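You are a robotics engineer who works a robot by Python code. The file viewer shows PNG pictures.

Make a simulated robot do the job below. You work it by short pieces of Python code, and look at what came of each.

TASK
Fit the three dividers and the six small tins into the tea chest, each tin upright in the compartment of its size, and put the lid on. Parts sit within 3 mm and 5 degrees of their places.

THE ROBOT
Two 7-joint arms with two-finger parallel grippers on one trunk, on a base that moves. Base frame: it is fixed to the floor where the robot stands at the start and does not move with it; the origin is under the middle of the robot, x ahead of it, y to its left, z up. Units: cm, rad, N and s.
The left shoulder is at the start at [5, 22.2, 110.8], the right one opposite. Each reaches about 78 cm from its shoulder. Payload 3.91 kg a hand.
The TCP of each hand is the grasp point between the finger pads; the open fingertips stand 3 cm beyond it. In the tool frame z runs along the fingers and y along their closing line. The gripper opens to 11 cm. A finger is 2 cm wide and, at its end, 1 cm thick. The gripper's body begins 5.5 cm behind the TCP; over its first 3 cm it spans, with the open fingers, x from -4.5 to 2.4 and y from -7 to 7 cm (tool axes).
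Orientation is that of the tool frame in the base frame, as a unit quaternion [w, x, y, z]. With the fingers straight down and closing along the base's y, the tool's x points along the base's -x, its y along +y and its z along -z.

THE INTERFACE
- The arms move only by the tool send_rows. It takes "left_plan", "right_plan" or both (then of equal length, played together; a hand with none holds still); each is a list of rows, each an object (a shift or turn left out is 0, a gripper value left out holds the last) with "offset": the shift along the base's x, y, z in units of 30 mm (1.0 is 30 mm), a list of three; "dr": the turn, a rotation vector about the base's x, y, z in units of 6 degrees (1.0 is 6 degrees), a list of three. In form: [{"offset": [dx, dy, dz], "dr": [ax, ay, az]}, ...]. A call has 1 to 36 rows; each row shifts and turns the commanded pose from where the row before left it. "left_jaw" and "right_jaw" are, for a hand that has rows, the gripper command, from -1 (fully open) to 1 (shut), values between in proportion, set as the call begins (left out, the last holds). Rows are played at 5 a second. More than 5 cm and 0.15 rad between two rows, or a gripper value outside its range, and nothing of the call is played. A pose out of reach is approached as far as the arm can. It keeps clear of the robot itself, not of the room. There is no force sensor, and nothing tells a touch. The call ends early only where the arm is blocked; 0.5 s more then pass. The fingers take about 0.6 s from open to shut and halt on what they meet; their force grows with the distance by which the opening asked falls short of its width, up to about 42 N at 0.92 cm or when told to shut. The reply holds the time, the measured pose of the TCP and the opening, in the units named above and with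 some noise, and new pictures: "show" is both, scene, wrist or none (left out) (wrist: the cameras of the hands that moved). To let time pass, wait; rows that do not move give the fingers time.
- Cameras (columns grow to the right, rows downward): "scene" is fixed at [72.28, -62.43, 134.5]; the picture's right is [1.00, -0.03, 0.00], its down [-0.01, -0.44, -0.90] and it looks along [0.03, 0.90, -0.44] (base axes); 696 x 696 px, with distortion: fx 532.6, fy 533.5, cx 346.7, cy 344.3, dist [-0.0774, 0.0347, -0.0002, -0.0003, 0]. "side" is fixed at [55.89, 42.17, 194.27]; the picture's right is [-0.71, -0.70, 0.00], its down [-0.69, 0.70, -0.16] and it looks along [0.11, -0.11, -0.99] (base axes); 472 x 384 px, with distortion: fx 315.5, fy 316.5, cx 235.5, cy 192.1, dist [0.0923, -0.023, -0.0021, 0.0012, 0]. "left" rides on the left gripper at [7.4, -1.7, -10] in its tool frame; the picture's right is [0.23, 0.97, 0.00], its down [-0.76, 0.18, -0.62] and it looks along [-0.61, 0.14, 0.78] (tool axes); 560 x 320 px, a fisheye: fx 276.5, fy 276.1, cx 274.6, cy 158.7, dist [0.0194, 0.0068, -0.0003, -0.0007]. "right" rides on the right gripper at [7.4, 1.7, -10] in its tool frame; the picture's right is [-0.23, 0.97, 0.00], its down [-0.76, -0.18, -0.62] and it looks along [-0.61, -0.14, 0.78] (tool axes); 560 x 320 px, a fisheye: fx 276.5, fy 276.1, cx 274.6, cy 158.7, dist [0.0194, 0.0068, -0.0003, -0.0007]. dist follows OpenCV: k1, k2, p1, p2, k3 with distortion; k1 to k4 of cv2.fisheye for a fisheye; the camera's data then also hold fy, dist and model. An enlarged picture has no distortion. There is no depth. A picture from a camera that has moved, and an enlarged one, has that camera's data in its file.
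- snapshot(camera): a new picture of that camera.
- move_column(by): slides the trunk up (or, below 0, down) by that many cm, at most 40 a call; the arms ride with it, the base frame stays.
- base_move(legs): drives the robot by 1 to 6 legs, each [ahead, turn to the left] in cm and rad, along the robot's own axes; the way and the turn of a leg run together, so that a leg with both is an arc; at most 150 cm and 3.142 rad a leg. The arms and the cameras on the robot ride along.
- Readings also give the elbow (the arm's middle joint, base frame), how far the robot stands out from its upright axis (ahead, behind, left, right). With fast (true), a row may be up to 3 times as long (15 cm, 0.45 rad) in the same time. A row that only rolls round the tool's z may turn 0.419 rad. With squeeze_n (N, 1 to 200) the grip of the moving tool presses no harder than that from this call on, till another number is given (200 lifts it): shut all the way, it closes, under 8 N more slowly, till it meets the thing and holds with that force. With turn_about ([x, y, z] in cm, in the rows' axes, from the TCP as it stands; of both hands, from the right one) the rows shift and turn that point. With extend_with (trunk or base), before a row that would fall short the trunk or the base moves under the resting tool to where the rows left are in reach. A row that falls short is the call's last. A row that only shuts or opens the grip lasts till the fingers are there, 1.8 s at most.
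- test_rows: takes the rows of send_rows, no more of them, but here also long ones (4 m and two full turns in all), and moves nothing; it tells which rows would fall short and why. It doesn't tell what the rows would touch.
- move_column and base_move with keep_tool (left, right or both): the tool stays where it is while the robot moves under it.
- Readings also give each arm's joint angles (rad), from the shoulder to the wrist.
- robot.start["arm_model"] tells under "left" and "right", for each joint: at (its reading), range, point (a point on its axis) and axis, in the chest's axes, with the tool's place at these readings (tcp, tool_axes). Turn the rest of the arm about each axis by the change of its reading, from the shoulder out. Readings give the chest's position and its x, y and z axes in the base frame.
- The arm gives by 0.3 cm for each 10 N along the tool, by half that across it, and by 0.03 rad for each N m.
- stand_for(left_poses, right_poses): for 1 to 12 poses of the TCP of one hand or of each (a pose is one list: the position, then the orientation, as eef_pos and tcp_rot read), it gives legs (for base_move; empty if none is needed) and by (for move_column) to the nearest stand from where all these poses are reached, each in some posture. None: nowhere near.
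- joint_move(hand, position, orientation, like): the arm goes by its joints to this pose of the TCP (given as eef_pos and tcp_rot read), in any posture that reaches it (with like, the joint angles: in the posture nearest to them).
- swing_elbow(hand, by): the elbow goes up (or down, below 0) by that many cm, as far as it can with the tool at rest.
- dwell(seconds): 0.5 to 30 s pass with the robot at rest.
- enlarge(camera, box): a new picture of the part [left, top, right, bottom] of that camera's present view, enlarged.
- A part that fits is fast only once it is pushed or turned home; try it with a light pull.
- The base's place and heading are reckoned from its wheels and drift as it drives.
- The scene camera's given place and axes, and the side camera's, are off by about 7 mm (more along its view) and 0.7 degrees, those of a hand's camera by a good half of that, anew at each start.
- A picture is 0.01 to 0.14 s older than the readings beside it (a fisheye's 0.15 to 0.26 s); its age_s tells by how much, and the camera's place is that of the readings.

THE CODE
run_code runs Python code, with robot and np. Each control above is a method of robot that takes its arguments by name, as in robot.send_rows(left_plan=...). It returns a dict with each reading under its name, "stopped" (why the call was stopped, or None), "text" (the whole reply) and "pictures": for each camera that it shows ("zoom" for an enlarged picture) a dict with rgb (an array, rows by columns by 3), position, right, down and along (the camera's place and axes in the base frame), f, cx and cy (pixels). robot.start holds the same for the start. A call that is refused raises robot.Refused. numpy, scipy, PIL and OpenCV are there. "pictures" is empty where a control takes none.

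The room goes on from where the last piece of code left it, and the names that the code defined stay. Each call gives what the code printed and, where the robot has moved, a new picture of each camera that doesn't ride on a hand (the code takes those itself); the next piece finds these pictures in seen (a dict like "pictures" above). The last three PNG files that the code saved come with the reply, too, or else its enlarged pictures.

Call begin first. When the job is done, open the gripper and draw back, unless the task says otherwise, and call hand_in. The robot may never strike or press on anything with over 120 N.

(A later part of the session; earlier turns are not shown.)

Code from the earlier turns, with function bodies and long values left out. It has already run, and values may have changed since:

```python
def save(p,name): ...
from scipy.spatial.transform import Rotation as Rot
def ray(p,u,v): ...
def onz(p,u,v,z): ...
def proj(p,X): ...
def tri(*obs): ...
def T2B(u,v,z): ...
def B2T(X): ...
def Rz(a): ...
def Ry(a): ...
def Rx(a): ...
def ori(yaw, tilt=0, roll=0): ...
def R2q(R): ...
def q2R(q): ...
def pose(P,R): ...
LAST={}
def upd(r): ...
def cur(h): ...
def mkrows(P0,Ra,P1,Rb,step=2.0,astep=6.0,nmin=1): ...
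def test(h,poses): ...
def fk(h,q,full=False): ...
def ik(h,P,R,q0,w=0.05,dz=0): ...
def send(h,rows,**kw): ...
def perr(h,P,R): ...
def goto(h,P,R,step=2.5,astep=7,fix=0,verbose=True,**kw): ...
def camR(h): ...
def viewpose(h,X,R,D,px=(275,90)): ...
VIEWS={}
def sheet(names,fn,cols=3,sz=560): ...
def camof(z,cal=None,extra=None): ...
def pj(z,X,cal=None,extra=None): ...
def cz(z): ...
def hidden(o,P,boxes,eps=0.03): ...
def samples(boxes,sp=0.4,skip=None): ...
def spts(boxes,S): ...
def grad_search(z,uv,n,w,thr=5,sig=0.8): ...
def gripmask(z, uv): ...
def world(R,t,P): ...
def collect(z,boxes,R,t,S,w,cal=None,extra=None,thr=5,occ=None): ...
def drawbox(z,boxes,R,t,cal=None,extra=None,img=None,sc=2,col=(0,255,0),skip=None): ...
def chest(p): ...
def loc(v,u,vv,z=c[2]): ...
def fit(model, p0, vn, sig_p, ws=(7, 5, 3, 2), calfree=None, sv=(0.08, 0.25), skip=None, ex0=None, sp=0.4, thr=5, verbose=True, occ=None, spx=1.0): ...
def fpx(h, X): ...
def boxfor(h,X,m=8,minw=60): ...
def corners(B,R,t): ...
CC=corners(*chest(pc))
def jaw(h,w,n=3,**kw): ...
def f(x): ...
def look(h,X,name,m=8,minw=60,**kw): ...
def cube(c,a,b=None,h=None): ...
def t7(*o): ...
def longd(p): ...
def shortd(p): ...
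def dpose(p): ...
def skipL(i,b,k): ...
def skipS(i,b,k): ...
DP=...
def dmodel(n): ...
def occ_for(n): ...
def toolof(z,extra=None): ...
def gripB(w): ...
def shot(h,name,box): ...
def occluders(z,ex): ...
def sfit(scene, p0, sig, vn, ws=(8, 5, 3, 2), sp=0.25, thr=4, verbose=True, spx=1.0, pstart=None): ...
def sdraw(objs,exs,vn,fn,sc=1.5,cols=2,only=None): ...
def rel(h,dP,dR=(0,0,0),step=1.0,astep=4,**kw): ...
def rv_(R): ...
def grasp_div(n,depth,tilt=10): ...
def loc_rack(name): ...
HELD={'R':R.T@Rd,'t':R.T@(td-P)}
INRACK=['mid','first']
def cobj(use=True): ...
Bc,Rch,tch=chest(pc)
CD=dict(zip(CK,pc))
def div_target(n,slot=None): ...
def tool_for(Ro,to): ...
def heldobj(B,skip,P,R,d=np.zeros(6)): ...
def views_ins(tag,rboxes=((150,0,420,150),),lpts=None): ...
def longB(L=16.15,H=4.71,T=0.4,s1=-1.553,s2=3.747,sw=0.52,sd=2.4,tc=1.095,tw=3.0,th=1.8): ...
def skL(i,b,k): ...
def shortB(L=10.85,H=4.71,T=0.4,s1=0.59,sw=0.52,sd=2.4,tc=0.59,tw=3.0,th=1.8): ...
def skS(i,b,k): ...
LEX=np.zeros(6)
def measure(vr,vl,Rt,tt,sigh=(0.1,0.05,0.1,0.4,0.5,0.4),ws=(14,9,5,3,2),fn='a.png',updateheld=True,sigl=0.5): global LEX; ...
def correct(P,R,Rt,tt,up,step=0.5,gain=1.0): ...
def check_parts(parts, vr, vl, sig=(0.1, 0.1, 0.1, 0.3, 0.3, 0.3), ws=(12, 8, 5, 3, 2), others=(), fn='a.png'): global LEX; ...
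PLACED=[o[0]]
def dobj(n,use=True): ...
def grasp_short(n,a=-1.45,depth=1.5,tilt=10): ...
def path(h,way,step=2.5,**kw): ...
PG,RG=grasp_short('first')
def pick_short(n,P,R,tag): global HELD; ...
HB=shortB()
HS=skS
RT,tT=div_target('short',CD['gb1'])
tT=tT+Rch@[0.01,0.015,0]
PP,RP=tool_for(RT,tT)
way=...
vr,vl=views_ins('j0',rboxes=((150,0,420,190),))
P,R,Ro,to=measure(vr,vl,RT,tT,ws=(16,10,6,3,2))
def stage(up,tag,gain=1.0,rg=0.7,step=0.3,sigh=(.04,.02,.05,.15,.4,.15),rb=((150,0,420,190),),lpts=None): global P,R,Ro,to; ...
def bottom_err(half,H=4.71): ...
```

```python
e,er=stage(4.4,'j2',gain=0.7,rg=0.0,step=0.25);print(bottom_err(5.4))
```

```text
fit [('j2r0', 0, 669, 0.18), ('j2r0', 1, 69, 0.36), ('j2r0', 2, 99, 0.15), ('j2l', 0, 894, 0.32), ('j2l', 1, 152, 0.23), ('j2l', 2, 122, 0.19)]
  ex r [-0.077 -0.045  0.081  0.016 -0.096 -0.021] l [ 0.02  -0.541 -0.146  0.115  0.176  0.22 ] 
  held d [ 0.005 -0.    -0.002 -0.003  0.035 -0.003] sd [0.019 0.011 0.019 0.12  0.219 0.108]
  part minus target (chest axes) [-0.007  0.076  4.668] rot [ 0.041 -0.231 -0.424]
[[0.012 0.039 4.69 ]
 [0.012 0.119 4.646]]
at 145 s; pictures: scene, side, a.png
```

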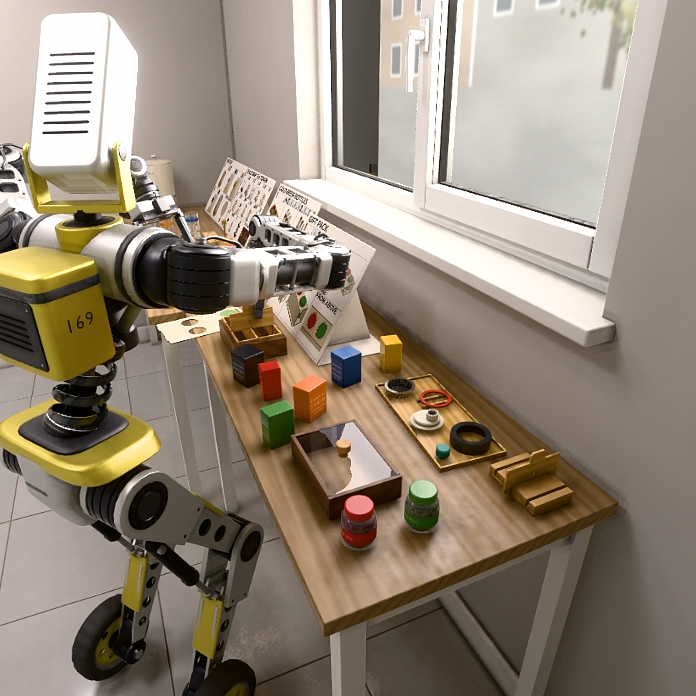

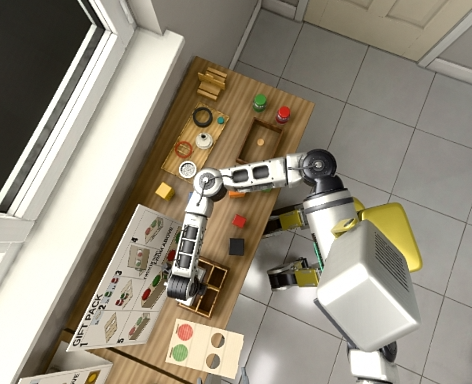

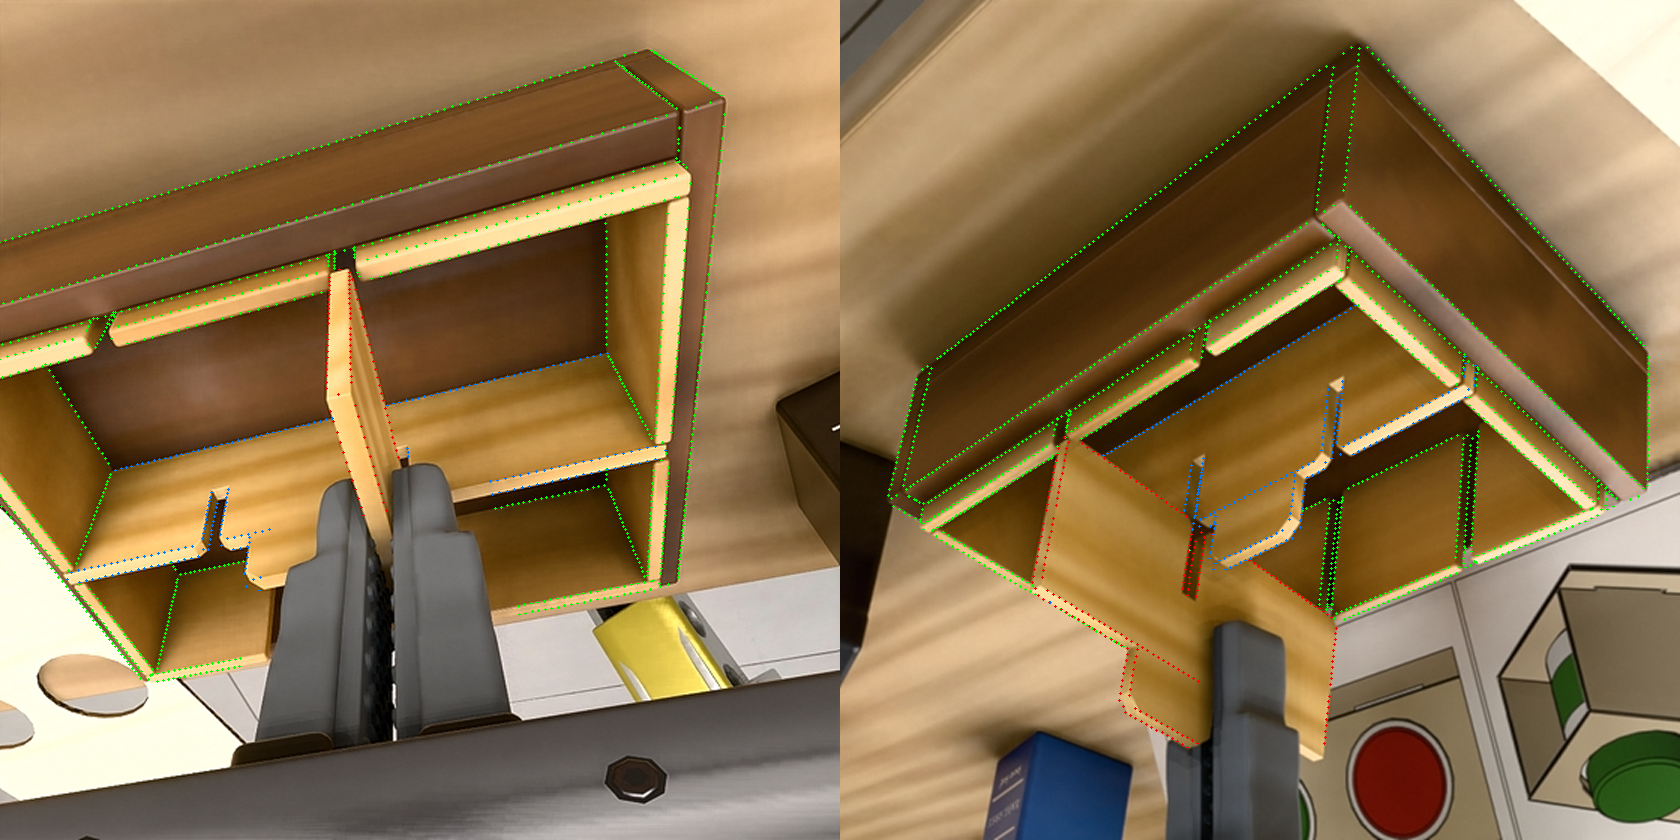

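```python
rel('right',np.array([0,0,0.45])+Rch@[0,-0.06,0],[0,0,0.25],step=0.3)
vr,vl=views_ins('j3',rboxes=((150,0,420,190),))
P,R,Ro,to=measure(vr,vl,RT,tT,sigh=(.04,.02,.05,.15,.4,.15));b=bottom_err(5.4);print(b)
if np.abs(b[:,1]).max()<0.07:
    rel('right',np.array([0,0,4.3-(to-tT)[2]])-0.5*Rch@[*b.mean(0)[:2],0],step=0.25)
    vr,vl=views_ins('j4',rboxes=((150,0,420,190),))
    P,R,Ro,to=measure(vr,vl,RT,tT,sigh=(.04,.02,.05,.15,.4,.15));b=bottom_err(5.4);print(b)
```

```text
fit [('j3r0', 0, 673, 0.24), ('j3r0', 1, 67, 0.32), ('j3r0', 2, 100, 0.18), ('j3l', 0, 889, 0.35), ('j3l', 1, 158, 0.25), ('j3l', 2, 122, 0.16)]
  ex r [-0.059 -0.127 -0.21  -0.079 -0.137 -0.509] l [ 0.033 -0.55  -0.154  0.111  0.182  0.207] 
  held d [-0.     0.008  0.081  0.007 -0.065  0.036] sd [0.019 0.012 0.02  0.12  0.217 0.108]
  part minus target (chest axes) [-0.046 -0.03   4.814] rot [ 0.035 -0.18  -0.32 ]
[[-0.031 -0.057  4.831]
 [-0.031  0.003  4.797]]
  fit [('j4r0', 0, 669, 0.18), ('j4r0', 1, 69, 0.35), ('j4r0', 2, 100, 0.17), ('j4l', 0, 884, 0.34), ('j4l', 1, 155, 0.25), ('j4l', 2, 121, 0.18)]
  ex r [-0.041 -0.079  0.117 -0.052 -0.085  0.037] l [ 0.01  -0.549 -0.149  0.119  0.158  0.21 ] 
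  held d [-0.003 -0.011 -0.1    0.002  0.096 -0.018] sd [0.019 0.011 0.02  0.121 0.226 0.109]
  part minus target (chest axes) [-0.016  0.012  4.562] rot [ 0.004 -0.275  0.128]
[[0.007 0.025 4.588]
 [0.007 0.    4.536]]
at 147 s; pictures: scene, side, a.png
```

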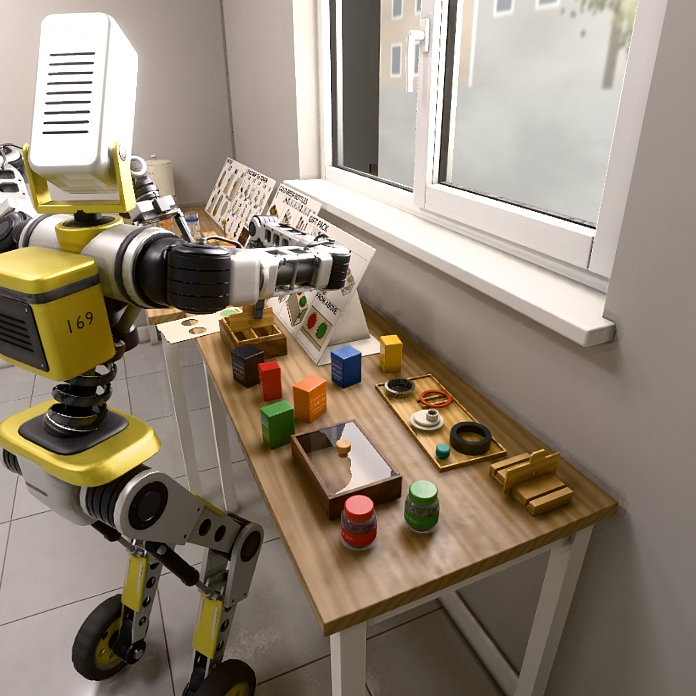

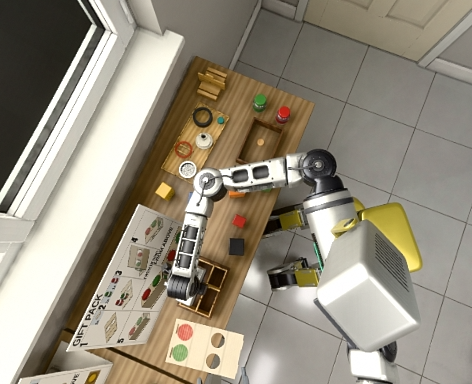

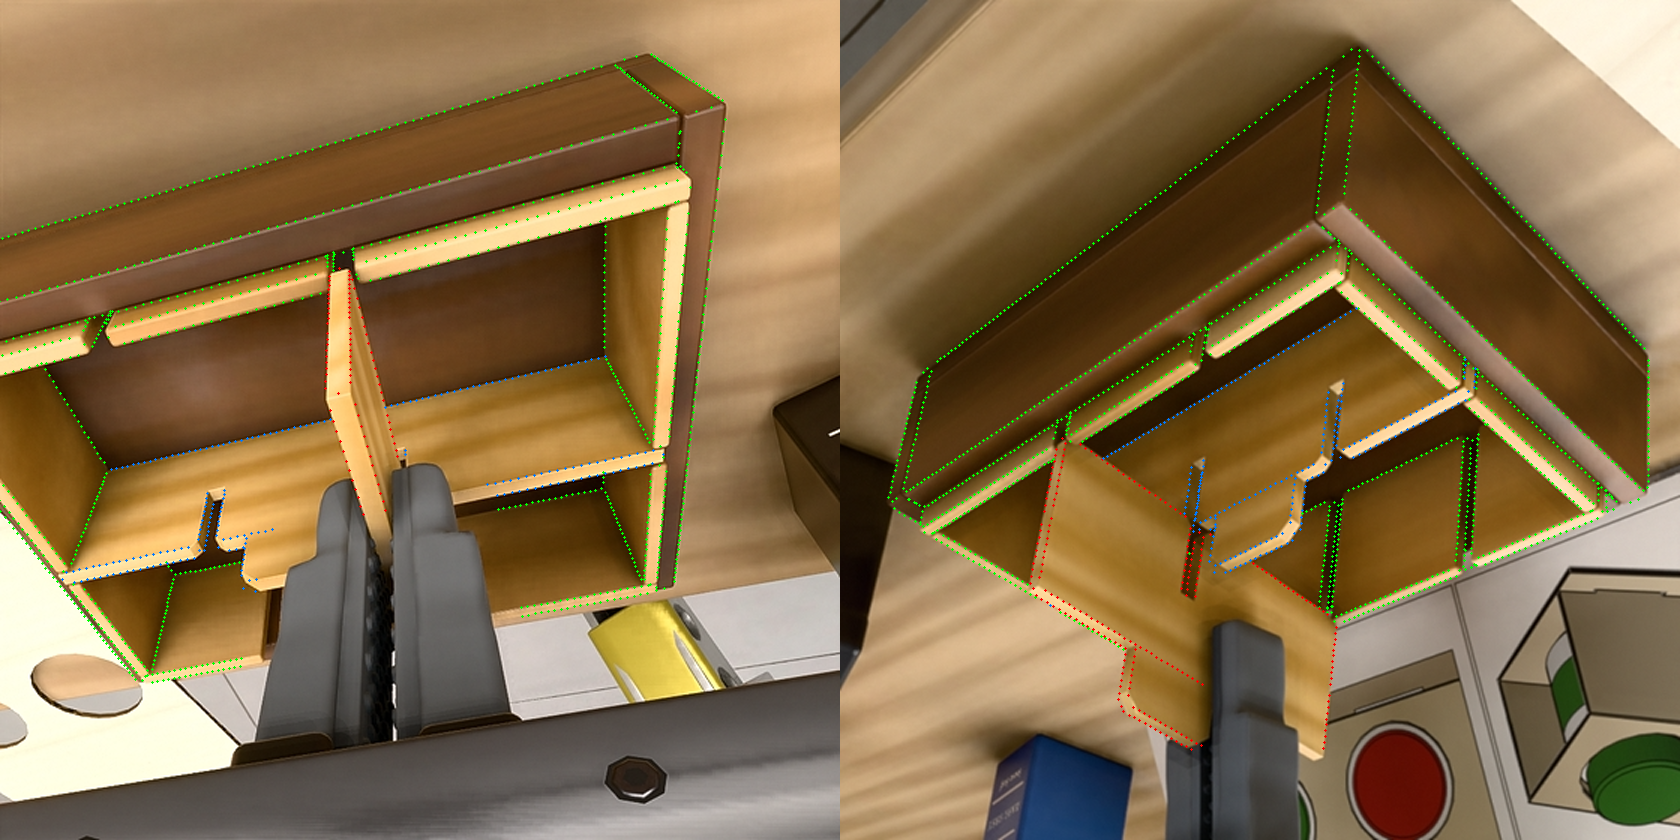

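```python
def measure(vr,vl,Rt,tt,sigh=(0.1,0.05,0.1,0.4,0.5,0.4),ws=(14,9,5,3,2),fn='a.png',updateheld=True,sigl=0.5):
    global LEX
    def sc(p):
        P,R=toolof(VIEWS[vr[0]],p[:6])
        ex={v:p[:6] for v in vr};ex.update({v:p[6:12] for v in vl})
        return [cobj(),heldobj(HB,HS,P,R,p[12:18])]+PLACED,ex
    p,sd=sfit(sc,np.r_[np.zeros(6),LEX,np.zeros(6)],[.3]*3+[.5]*3+[sigl]*6+list(sigh),vr+vl,ws=ws,verbose=False)
    objs,ex=sc(p);sdraw(objs,ex,vr+vl,fn)
    print('  ex r',p[:6].round(2),'l',p[6:12].round(2),' held d',p[12:].round(2))
    if vl: LEX=p[6:12].copy()
    P,R=toolof(VIEWS[vr[0]],p[:6]);Ro,to=objs[1][1:3]
    if updateheld: HELD['R']=R.T@Ro;HELD['t']=R.T@(to-P)
    print('  part minus target (chest axes)',(to-tt)@Rch,'rot',rv_(Ro@Rt.T)@Rch)
    return P,R,Ro,to
_vi=views_ins
def views_ins(*a,**k):
    upd(robot.dwell(seconds=0.5));return _vi(*a,**k)
for up in (4.0,3.2,2.0,0.7):
    e,er=stage(up,'j5',gain=0.5,rg=0.4,step=0.25)
    if e[2]-up>0.35: print('held up');break
```

```text
ex r [ 0.02 -0.06 -0.06  0.05 -0.08 -0.04] l [ 0.01 -0.54 -0.17  0.11  0.15  0.21]  held d [ 0.01  0.    0.02  0.   -0.08  0.02]
  part minus target (chest axes) [-0.008  0.01   3.901] rot [ 0.024 -0.209  0.146]
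  ex r [ 0.01  0.08  0.02  0.05 -0.2  -0.01] l [ 0.02 -0.54 -0.16  0.12  0.16  0.2 ]  held d [ 0.    0.    0.    0.   -0.02  0.01]
  part minus target (chest axes) [-0.025 -0.006  3.259] rot [ 0.014 -0.199  0.164]
  ex r [-0.01  0.06  0.   -0.05 -0.1   0.  ] l [ 0.02 -0.54 -0.15  0.12  0.16  0.2 ]  held d [ 0.    0.    0.    0.02 -0.04  0.02]
  part minus target (chest axes) [-0.015  0.024  1.906] rot [-0.02  -0.199  0.17 ]
  ex r [-0.    0.09 -0.07  0.04 -0.21  0.05] l [ 0.03 -0.54 -0.17  0.11  0.14  0.18]  held d [-0.    0.    0.01 -0.   -0.03  0.01]
  part minus target (chest axes) [-0.02   0.011  0.787] rot [ 0.066  0.013 -0.1  ]
at 153 s; pictures: scene, side, a.png
```

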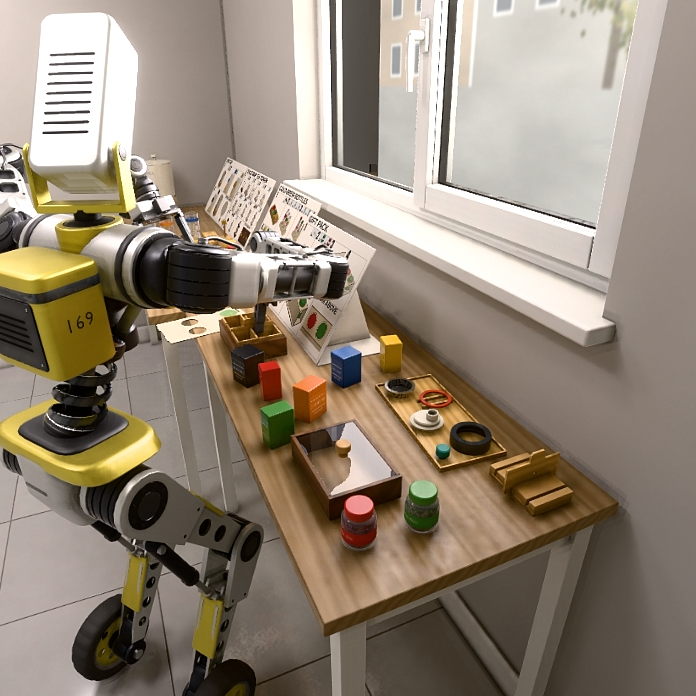

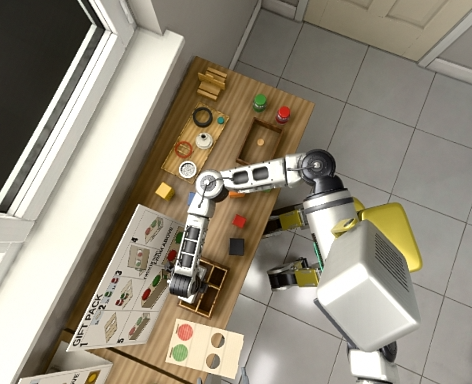

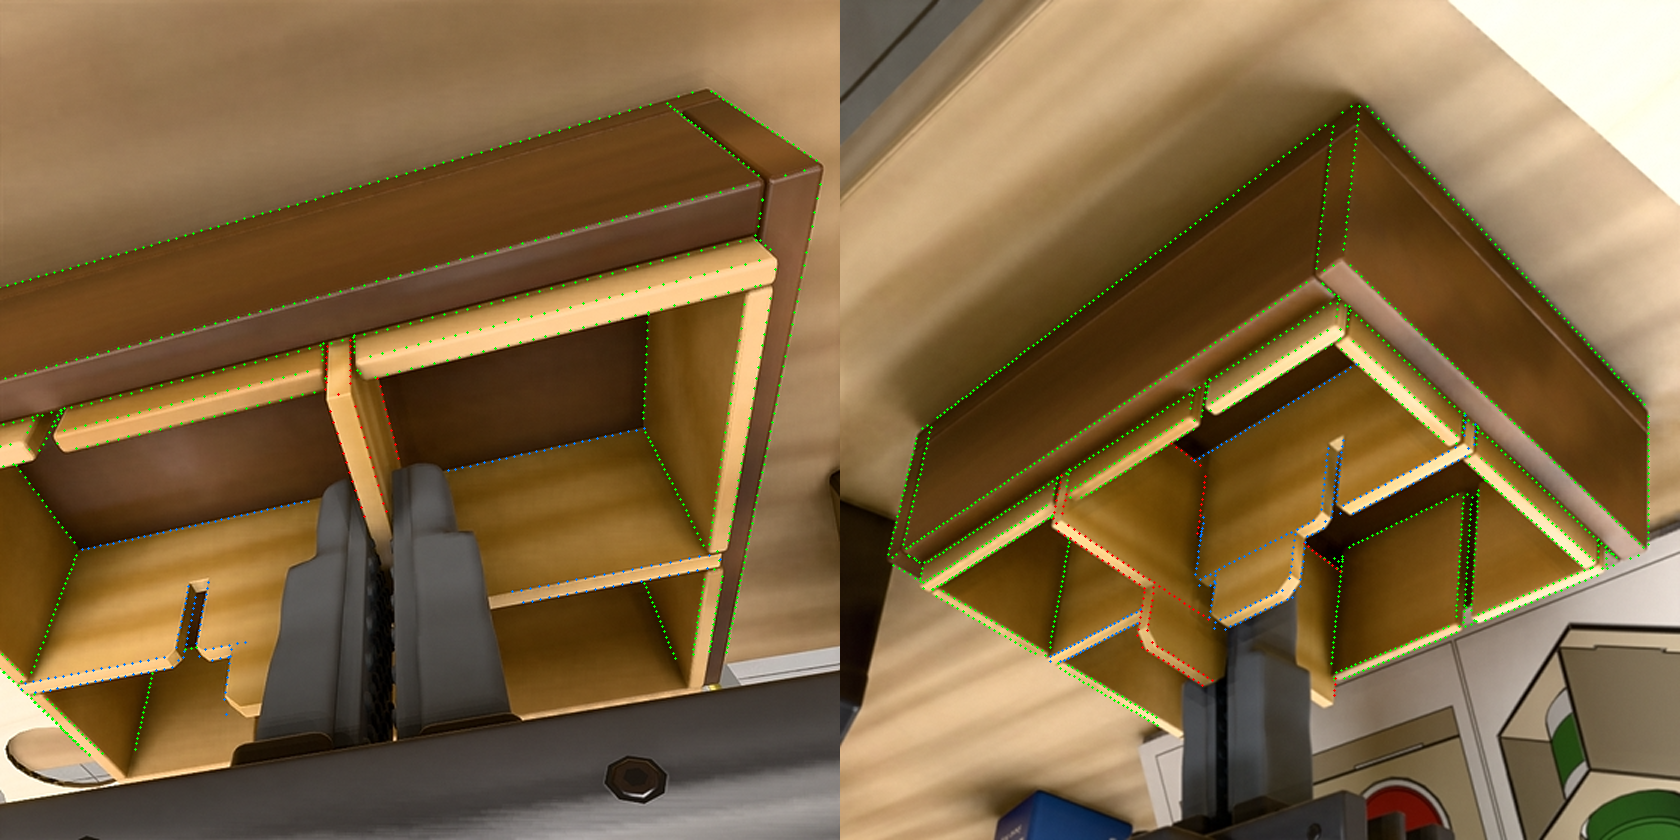

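```python
e,er=stage(-0.2,'j6',gain=0.5,rg=0.0,step=0.2)
assert abs(e[2])<0.12
rel('right',[0,0,0.12],step=0.2)
print(jaw('right',2.0))
rel('right',[0,0,4.5],step=0.8);rel('right',[0,0,7],step=2)
upd(robot.dwell(seconds=0.5))
look('right',CC,'k1r',m=4);look('left',CC,'k1l',m=4)
TL=div_target('long');TS1=div_target('short',CD['gb1']);TS2=div_target('short',CD['gb2'])
o,ex=check_parts([(longB(),*TL,skL),(shortB(),*TS1,skS)],['k1r'],['k1l'])
PLACED=list(o)
```

```text
ex r [-0.07  0.07  0.05  0.11 -0.21 -0.08] l [ 0.03 -0.54 -0.16  0.11  0.18  0.19]  held d [-0.   -0.    0.01 -0.    0.01  0.01]
  part minus target (chest axes) [0.028 0.014 0.003] rot [ 0.044  0.213 -0.059]
2.02
  fit [('k1r', 0, 952, 0.22), ('k1r', 1, 148, 0.07), ('k1r', 2, 122, 0.14), ('k1l', 0, 958, 0.31), ('k1l', 1, 138, 0.08), ('k1l', 2, 89, 0.18)]
  ex k1r [ 0.039  0.081  0.002  0.002 -0.086 -0.039]
  ex k1l [ 0.013 -0.519 -0.129  0.118  0.161  0.189]
  part 0 [ 0.016  0.037  0.004 -0.006 -0.038  0.068] sd [0.009 0.016 0.012 0.122 0.259 0.089]
  part 1 [ 0.035  0.027  0.009  0.125  0.015 -0.057] sd [0.031 0.012 0.019 0.242 0.212 0.136]
at 160 s; pictures: scene, side, a.png
```

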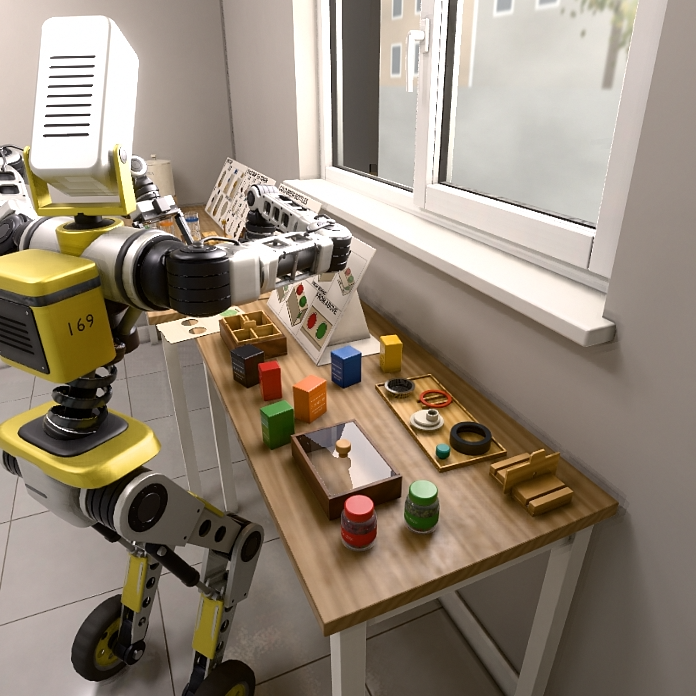

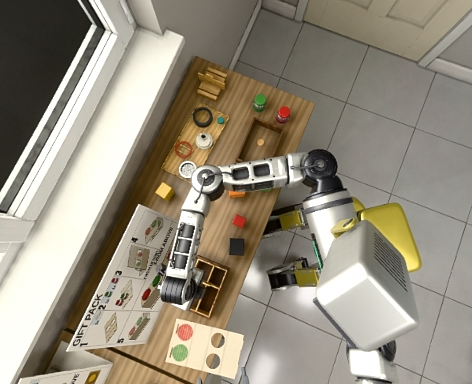

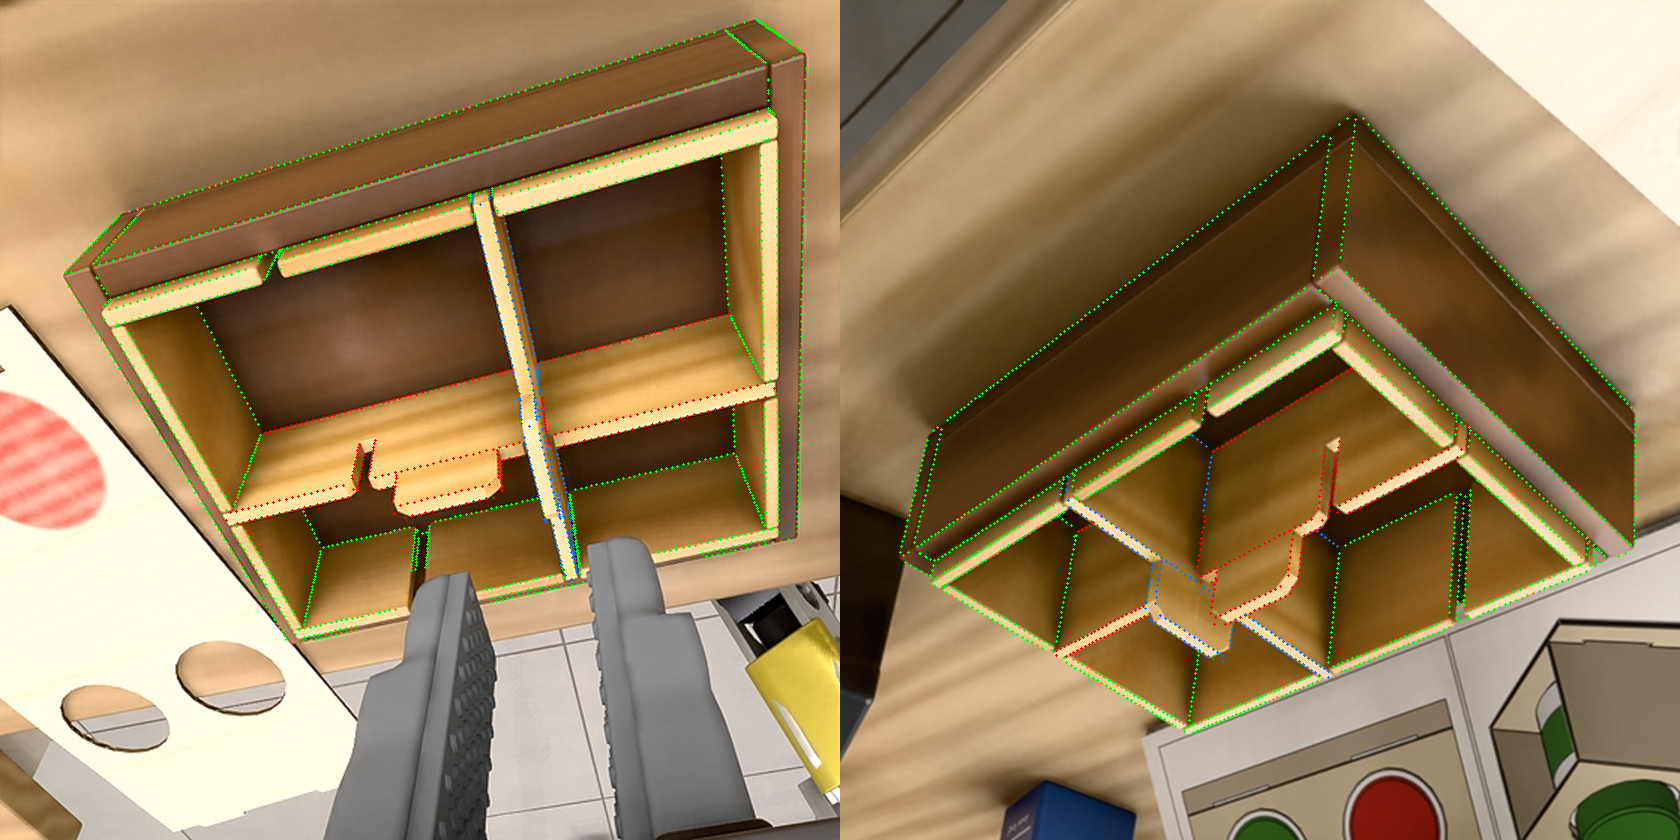

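```python
_shot=shot
TLAST=[None]
def shot(h,name,box):
    # let the arm settle first, so that the picture is not older than the pose
    if TLAST[0]!=LAST['time']: upd(robot.dwell(seconds=0.5));TLAST[0]=LAST['time']
    return _shot(h,name,box)
views_ins=_vi
PG,RG=grasp_short('mid')
jaw('right',2.4)
way=[(T2B(12,72,97),ori(150,10)),(T2B(14,55,98),ori(90,10)),(T2B(24,28,98),ori(40,10)),(PG+[0,0,10],RG),(PG+[0,0,4.7],RG)]
print(test('right',way+[(PG,RG)]))
path('right',way[:4],verbose=False);goto('right',*way[4],step=1.2)
shot('right','g6',[170,0,380,180])
P,R=loc_rack('g6');print('to go',(PG-P)@Rz(22.3),rv_(RG@R.T)@Rz(22.3))
```

```text
every row is in reach
right at T [37.824  9.449 87.43 ] err [-0.123 -0.055  0.154] [0.338 0.477 0.264] w 2.44 q [1.431, 1.904, -1.639, 1.389, 1.621, -1.204, 0.131] elb [  6.   8. 111.]
  fit [('g6', 0, 168, 0.39)]
  extra [-0.035  0.038  0.041  0.055  0.019  0.087] sd [0.06  0.036 0.084 0.114 0.137 0.085]
to go [-0.105 -0.141 -4.513] [0.469 0.281 0.134]
at 172 s; pictures: scene, side, a.png
```

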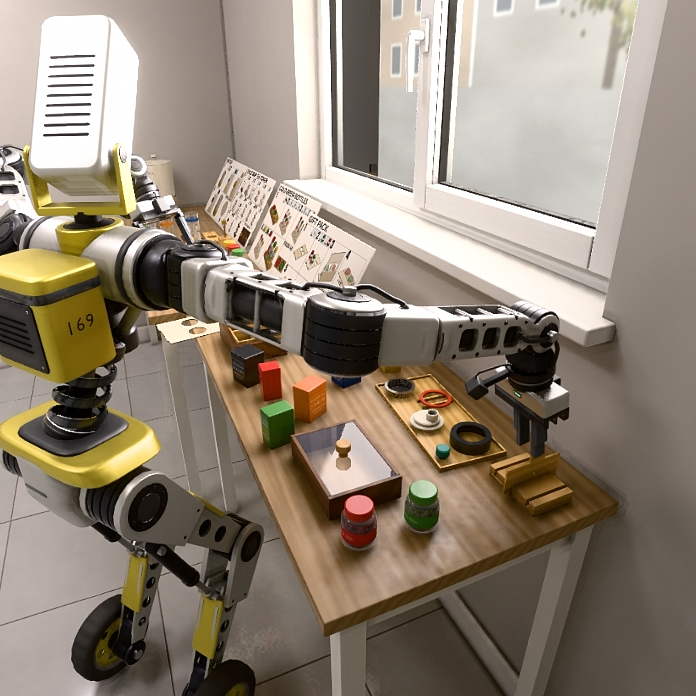

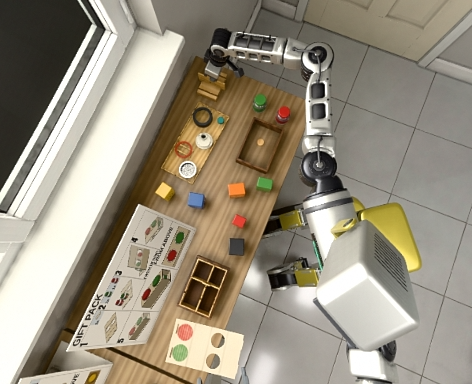

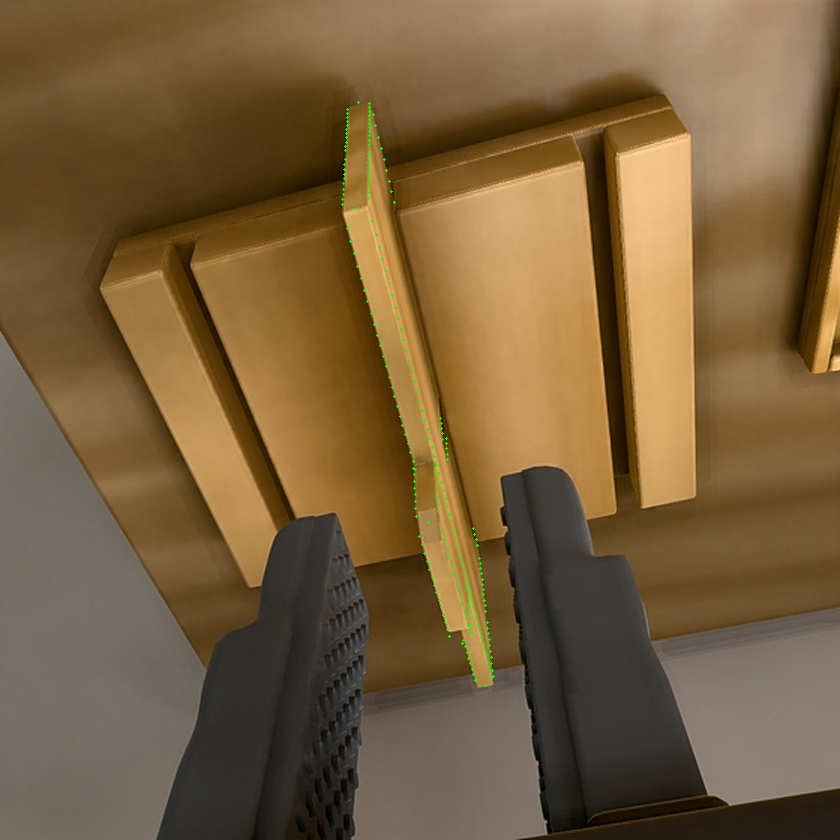

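```python
pick_short('mid',P,R,'g7')
assert 0.2<LAST['right_grip_width']<0.5
RT,tT=div_target('short',CD['gb2']);tT=tT+Rch@[0.01,0.015,0];PP,RP=tool_for(RT,tT);print(B2T(PP))
way=[(T2B(33,12,95),ori(22,10)),(T2B(24,28,98),ori(45,10)),(T2B(14,55,98),ori(100,10)),(T2B(12,72,97),ori(160,10)),(PP+[0,0,12],RP),(PP+[0,0,7.3],RP)]
print(test('right',way+[(PP,RP)]))
path('right',way[:5],step=2.2,verbose=False);goto('right',*way[5],step=1.2)
vr,vl=views_ins('m0',rboxes=((150,0,420,190),))
P,R,Ro,to=measure(vr,vl,RT,tT,ws=(16,10,6,3,2))
```

```text
fit [('g7a', 0, 136, 0.35)]
  extra [-0.061  0.025  0.004 -0.018  0.023  0.058] sd [0.06  0.029 0.076 0.113 0.14  0.09 ]
to go [ 0.063  0.04  -0.067] [-0.149 -0.029  0.047]
0.85 0.31
  fit [('g7b', 0, 57, 0.41)]
  extra [-0.071  0.085 -0.03  -0.027  0.022  0.029] sd [0.062 0.032 0.088 0.127 0.142 0.146]
{'R': array([[-0.985,  0.002, -0.173],
       [ 0.001,  1.   ,  0.004],
       [ 0.173,  0.004, -0.985]]), 't': array([-1.735, -0.004,  1.688])}
0.31 [37.513  9.24  90.38 ]
[13.277 84.092 83.095]
every row is in reach
right at T [13.254 84.218 90.4  ] err [ 0.069 -0.108 -0.005] [-0.111 -0.412  0.027] w 0.31 q [1.422, -0.012, -1.375, 1.007, 1.52, -1.644, -1.508] elb [ 17.  56. 107.]
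  ex r [-0.02  0.   -0.12  0.02 -0.01 -0.07] l [ 0.   -0.53 -0.15  0.12  0.15  0.2 ]  held d [ 0.01 -0.01  0.    0.02 -0.2  -0.03]
  part minus target (chest axes) [0.13  0.061 7.206] rot [ 0.318  0.454 -0.059]
at 193 s; pictures: scene, side, c.png, a.png
```

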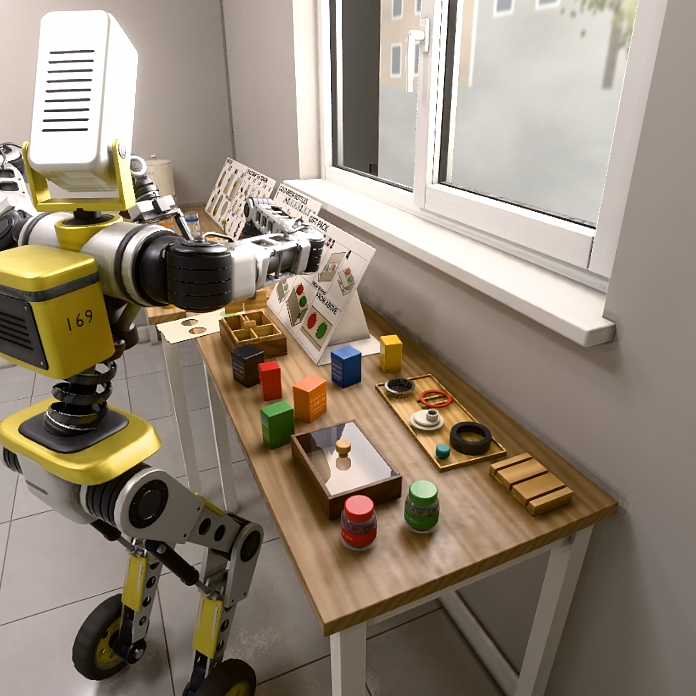

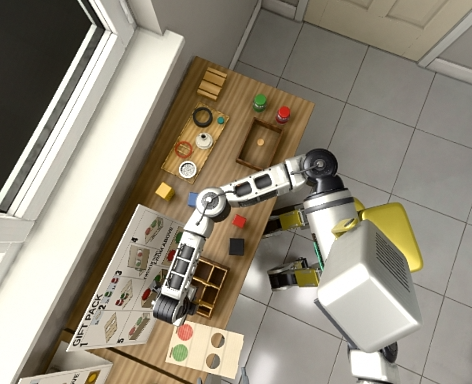

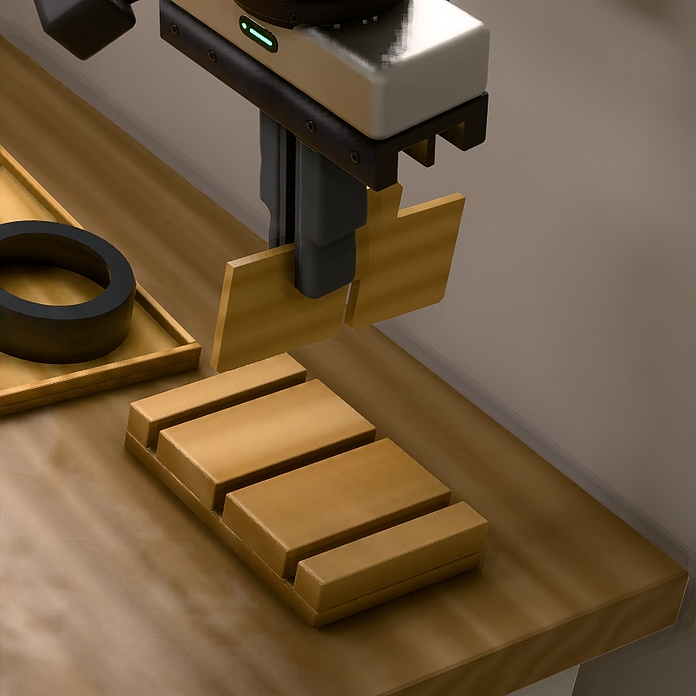

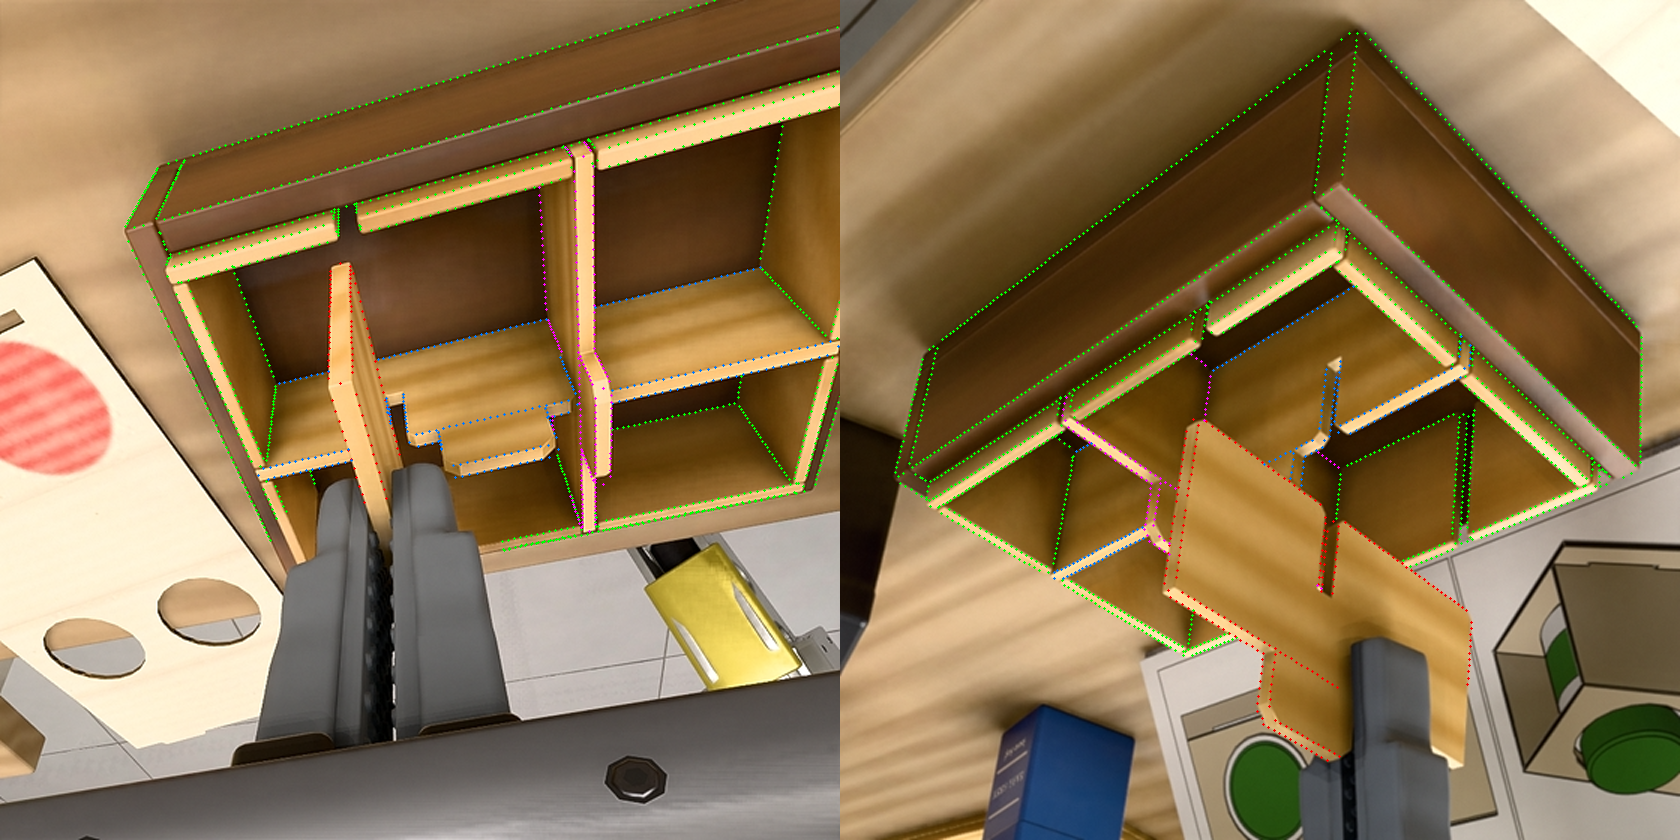

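```python
e,er=stage(5.3,'m1',gain=0.9)
for k in range(3):
    b=bottom_err(5.4);print('bottom ends',b.round(3).tolist())
    if np.abs(b[:,1]).max()<0.05 and abs(b[0,0])<0.1: break
    e,er=stage(5.15-0.05*k,'m1',gain=0.6,rg=0.5)
b=bottom_err(5.4)
if np.abs(b[:,1]).max()<0.07:
    for up in (4.3,3.3,2.0,0.7):
        e,er=stage(up,'m2',gain=0.5,rg=0.4,step=0.25);print(bottom_err(5.4).round(3).tolist())
        if e[2]-up>0.25: print('held up');break
```

```text
ex r [-0.1   0.06 -0.03  0.07 -0.14 -0.08] l [ 0.02 -0.53 -0.17  0.1   0.14  0.18]  held d [-0.   -0.    0.    0.01 -0.1  -0.01]
  part minus target (chest axes) [0.051 0.093 5.359] rot [ 0.156  0.062 -0.043]
bottom ends [[0.045, 0.101, 5.353], [0.045, 0.11, 5.365]]
  ex r [-0.07  0.09  0.01  0.08 -0.03 -0.02] l [ 0.03 -0.52 -0.17  0.09  0.15  0.17]  held d [ 0.   -0.    0.    0.01 -0.07 -0.  ]
  part minus target (chest axes) [ 0.022 -0.009  5.132] rot [ 0.128  0.11  -0.076]
bottom ends [[0.013, -0.006, 5.121], [0.013, 0.009, 5.142]]
  ex r [-0.04 -0.05 -0.11 -0.05 -0.12 -0.12] l [ 0.04 -0.53 -0.16  0.09  0.17  0.18]  held d [ 0.   -0.    0.    0.01 -0.03  0.01]
  part minus target (chest axes) [ 0.    -0.     4.314] rot [-0.372  0.357 -0.033]
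[[-0.029, -0.034, 4.281], [-0.029, -0.028, 4.348]]
  ex r [ 0.04 -0.1   0.08  0.12 -0.01  0.02] l [ 0.04 -0.53 -0.17  0.09  0.16  0.18]  held d [-0.   -0.    0.    0.01  0.01  0.  ]
  part minus target (chest axes) [-0.001  0.006  3.273] rot [0.139 0.109 0.025]
[[-0.01, 0.02, 3.263], [-0.01, 0.015, 3.283]]
  ex r [ 0.    0.06  0.03  0.07 -0.08 -0.06] l [ 0.05 -0.51 -0.21  0.04  0.15  0.15]  held d [0.   0.   0.   0.03 0.   0.01]
  part minus target (chest axes) [-0.002 -0.02   2.045] rot [0.084 0.1   0.029]
[[-0.01, -0.01, 2.036], [-0.01, -0.016, 2.055]]
  ex r [-0.03 -0.01 -0.16  0.08 -0.19 -0.02] l [ 0.08 -0.48 -0.24 -0.01  0.14  0.13]  held d [-0.    0.    0.01  0.02  0.01  0.  ]
  part minus target (chest axes) [-0.01  -0.026  0.723] rot [0.065 0.025 0.048]
[[-0.012, -0.016, 0.721], [-0.012, -0.025, 0.726]]
at 204 s; pictures: scene, side, a.png
```

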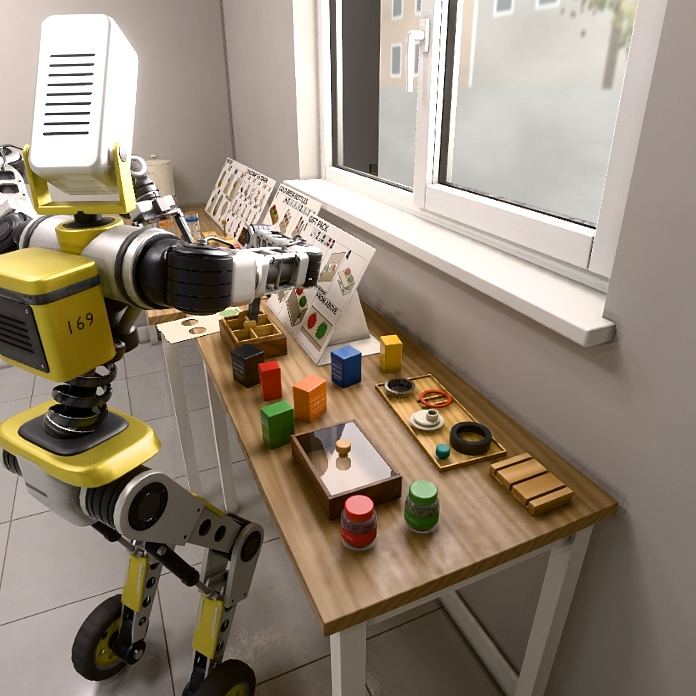

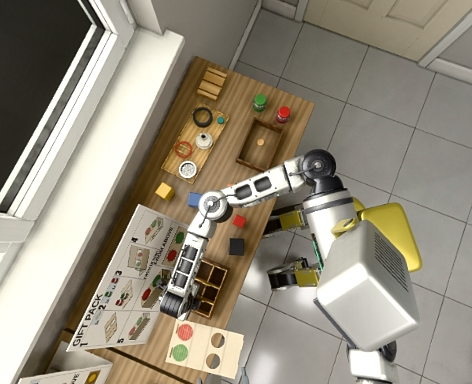

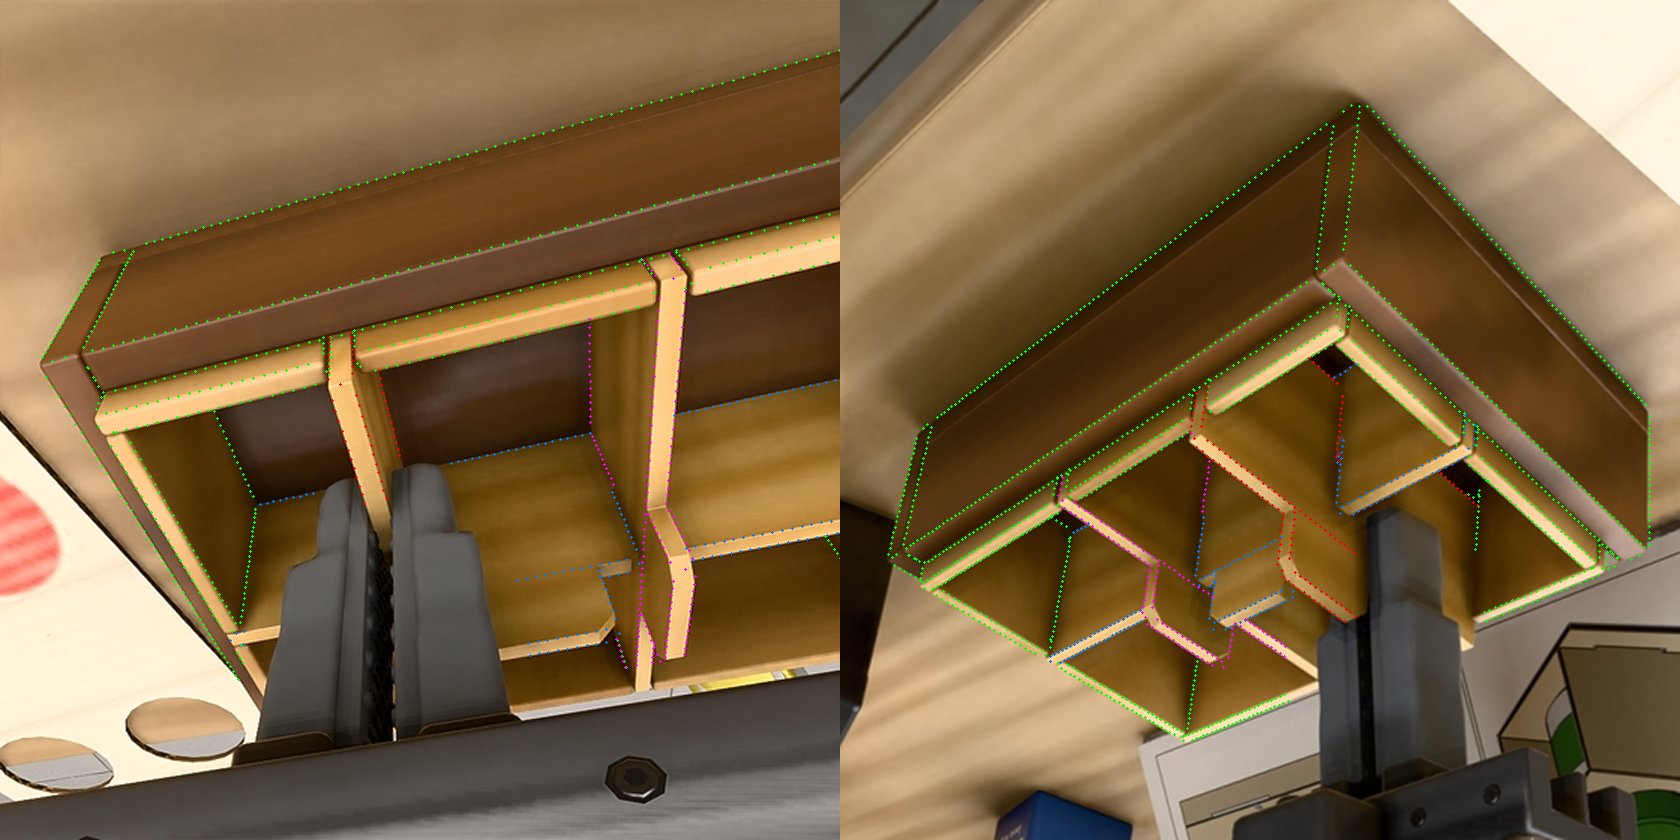

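```python
e,er=stage(-0.2,'m3',gain=0.5,rg=0.0,step=0.2)
assert abs(e[2])<0.12
rel('right',[0,0,0.12],step=0.2)
print(jaw('right',2.0))
rel('right',[0,0,4.5],step=0.8);rel('right',np.array([0,0,7])+Rch@[0,-3,0],step=2)
look('right',CC,'k2r',m=4);look('left',CC,'k2l',m=4)
o,ex=check_parts([(longB(),*TL,skL),(shortB(),*TS1,skS),(shortB(),*TS2,skS)],['k2r'],['k2l'])
PLACED=list(o);DIVS=list(o)
```

```text
ex r [-0.06 -0.09 -0.08 -0.02 -0.13 -0.  ] l [ 0.06 -0.5  -0.21  0.03  0.16  0.14]  held d [-0.   -0.    0.01  0.   -0.04  0.02]
  part minus target (chest axes) [ 0.007 -0.006  0.014] rot [-0.033  0.221  0.12 ]
2.01
  fit [('k2r', 0, 865, 0.19), ('k2r', 1, 130, 0.06), ('k2r', 2, 112, 0.2), ('k2r', 3, 100, 0.14), ('k2l', 0, 895, 0.34), ('k2l', 1, 106, 0.08), ('k2l', 2, 91, 0.18), ('k2l', 3, 111, 0.19)]
  ex k2r [-0.038  0.005 -0.102 -0.007  0.039 -0.077]
  ex k2l [ 0.034 -0.476 -0.22   0.007  0.12   0.139]
  part 0 [ 0.013  0.017 -0.003 -0.02  -0.045  0.082] sd [0.008 0.019 0.012 0.122 0.261 0.088]
  part 1 [ 0.037  0.016  0.003 -0.146 -0.033  0.015] sd [0.031 0.013 0.02  0.251 0.221 0.163]
  part 2 [-0.047 -0.011  0.012  0.009 -0.002  0.117] sd [0.027 0.011 0.017 0.266 0.206 0.142]
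at 210 s; pictures: scene, side, a.png
```

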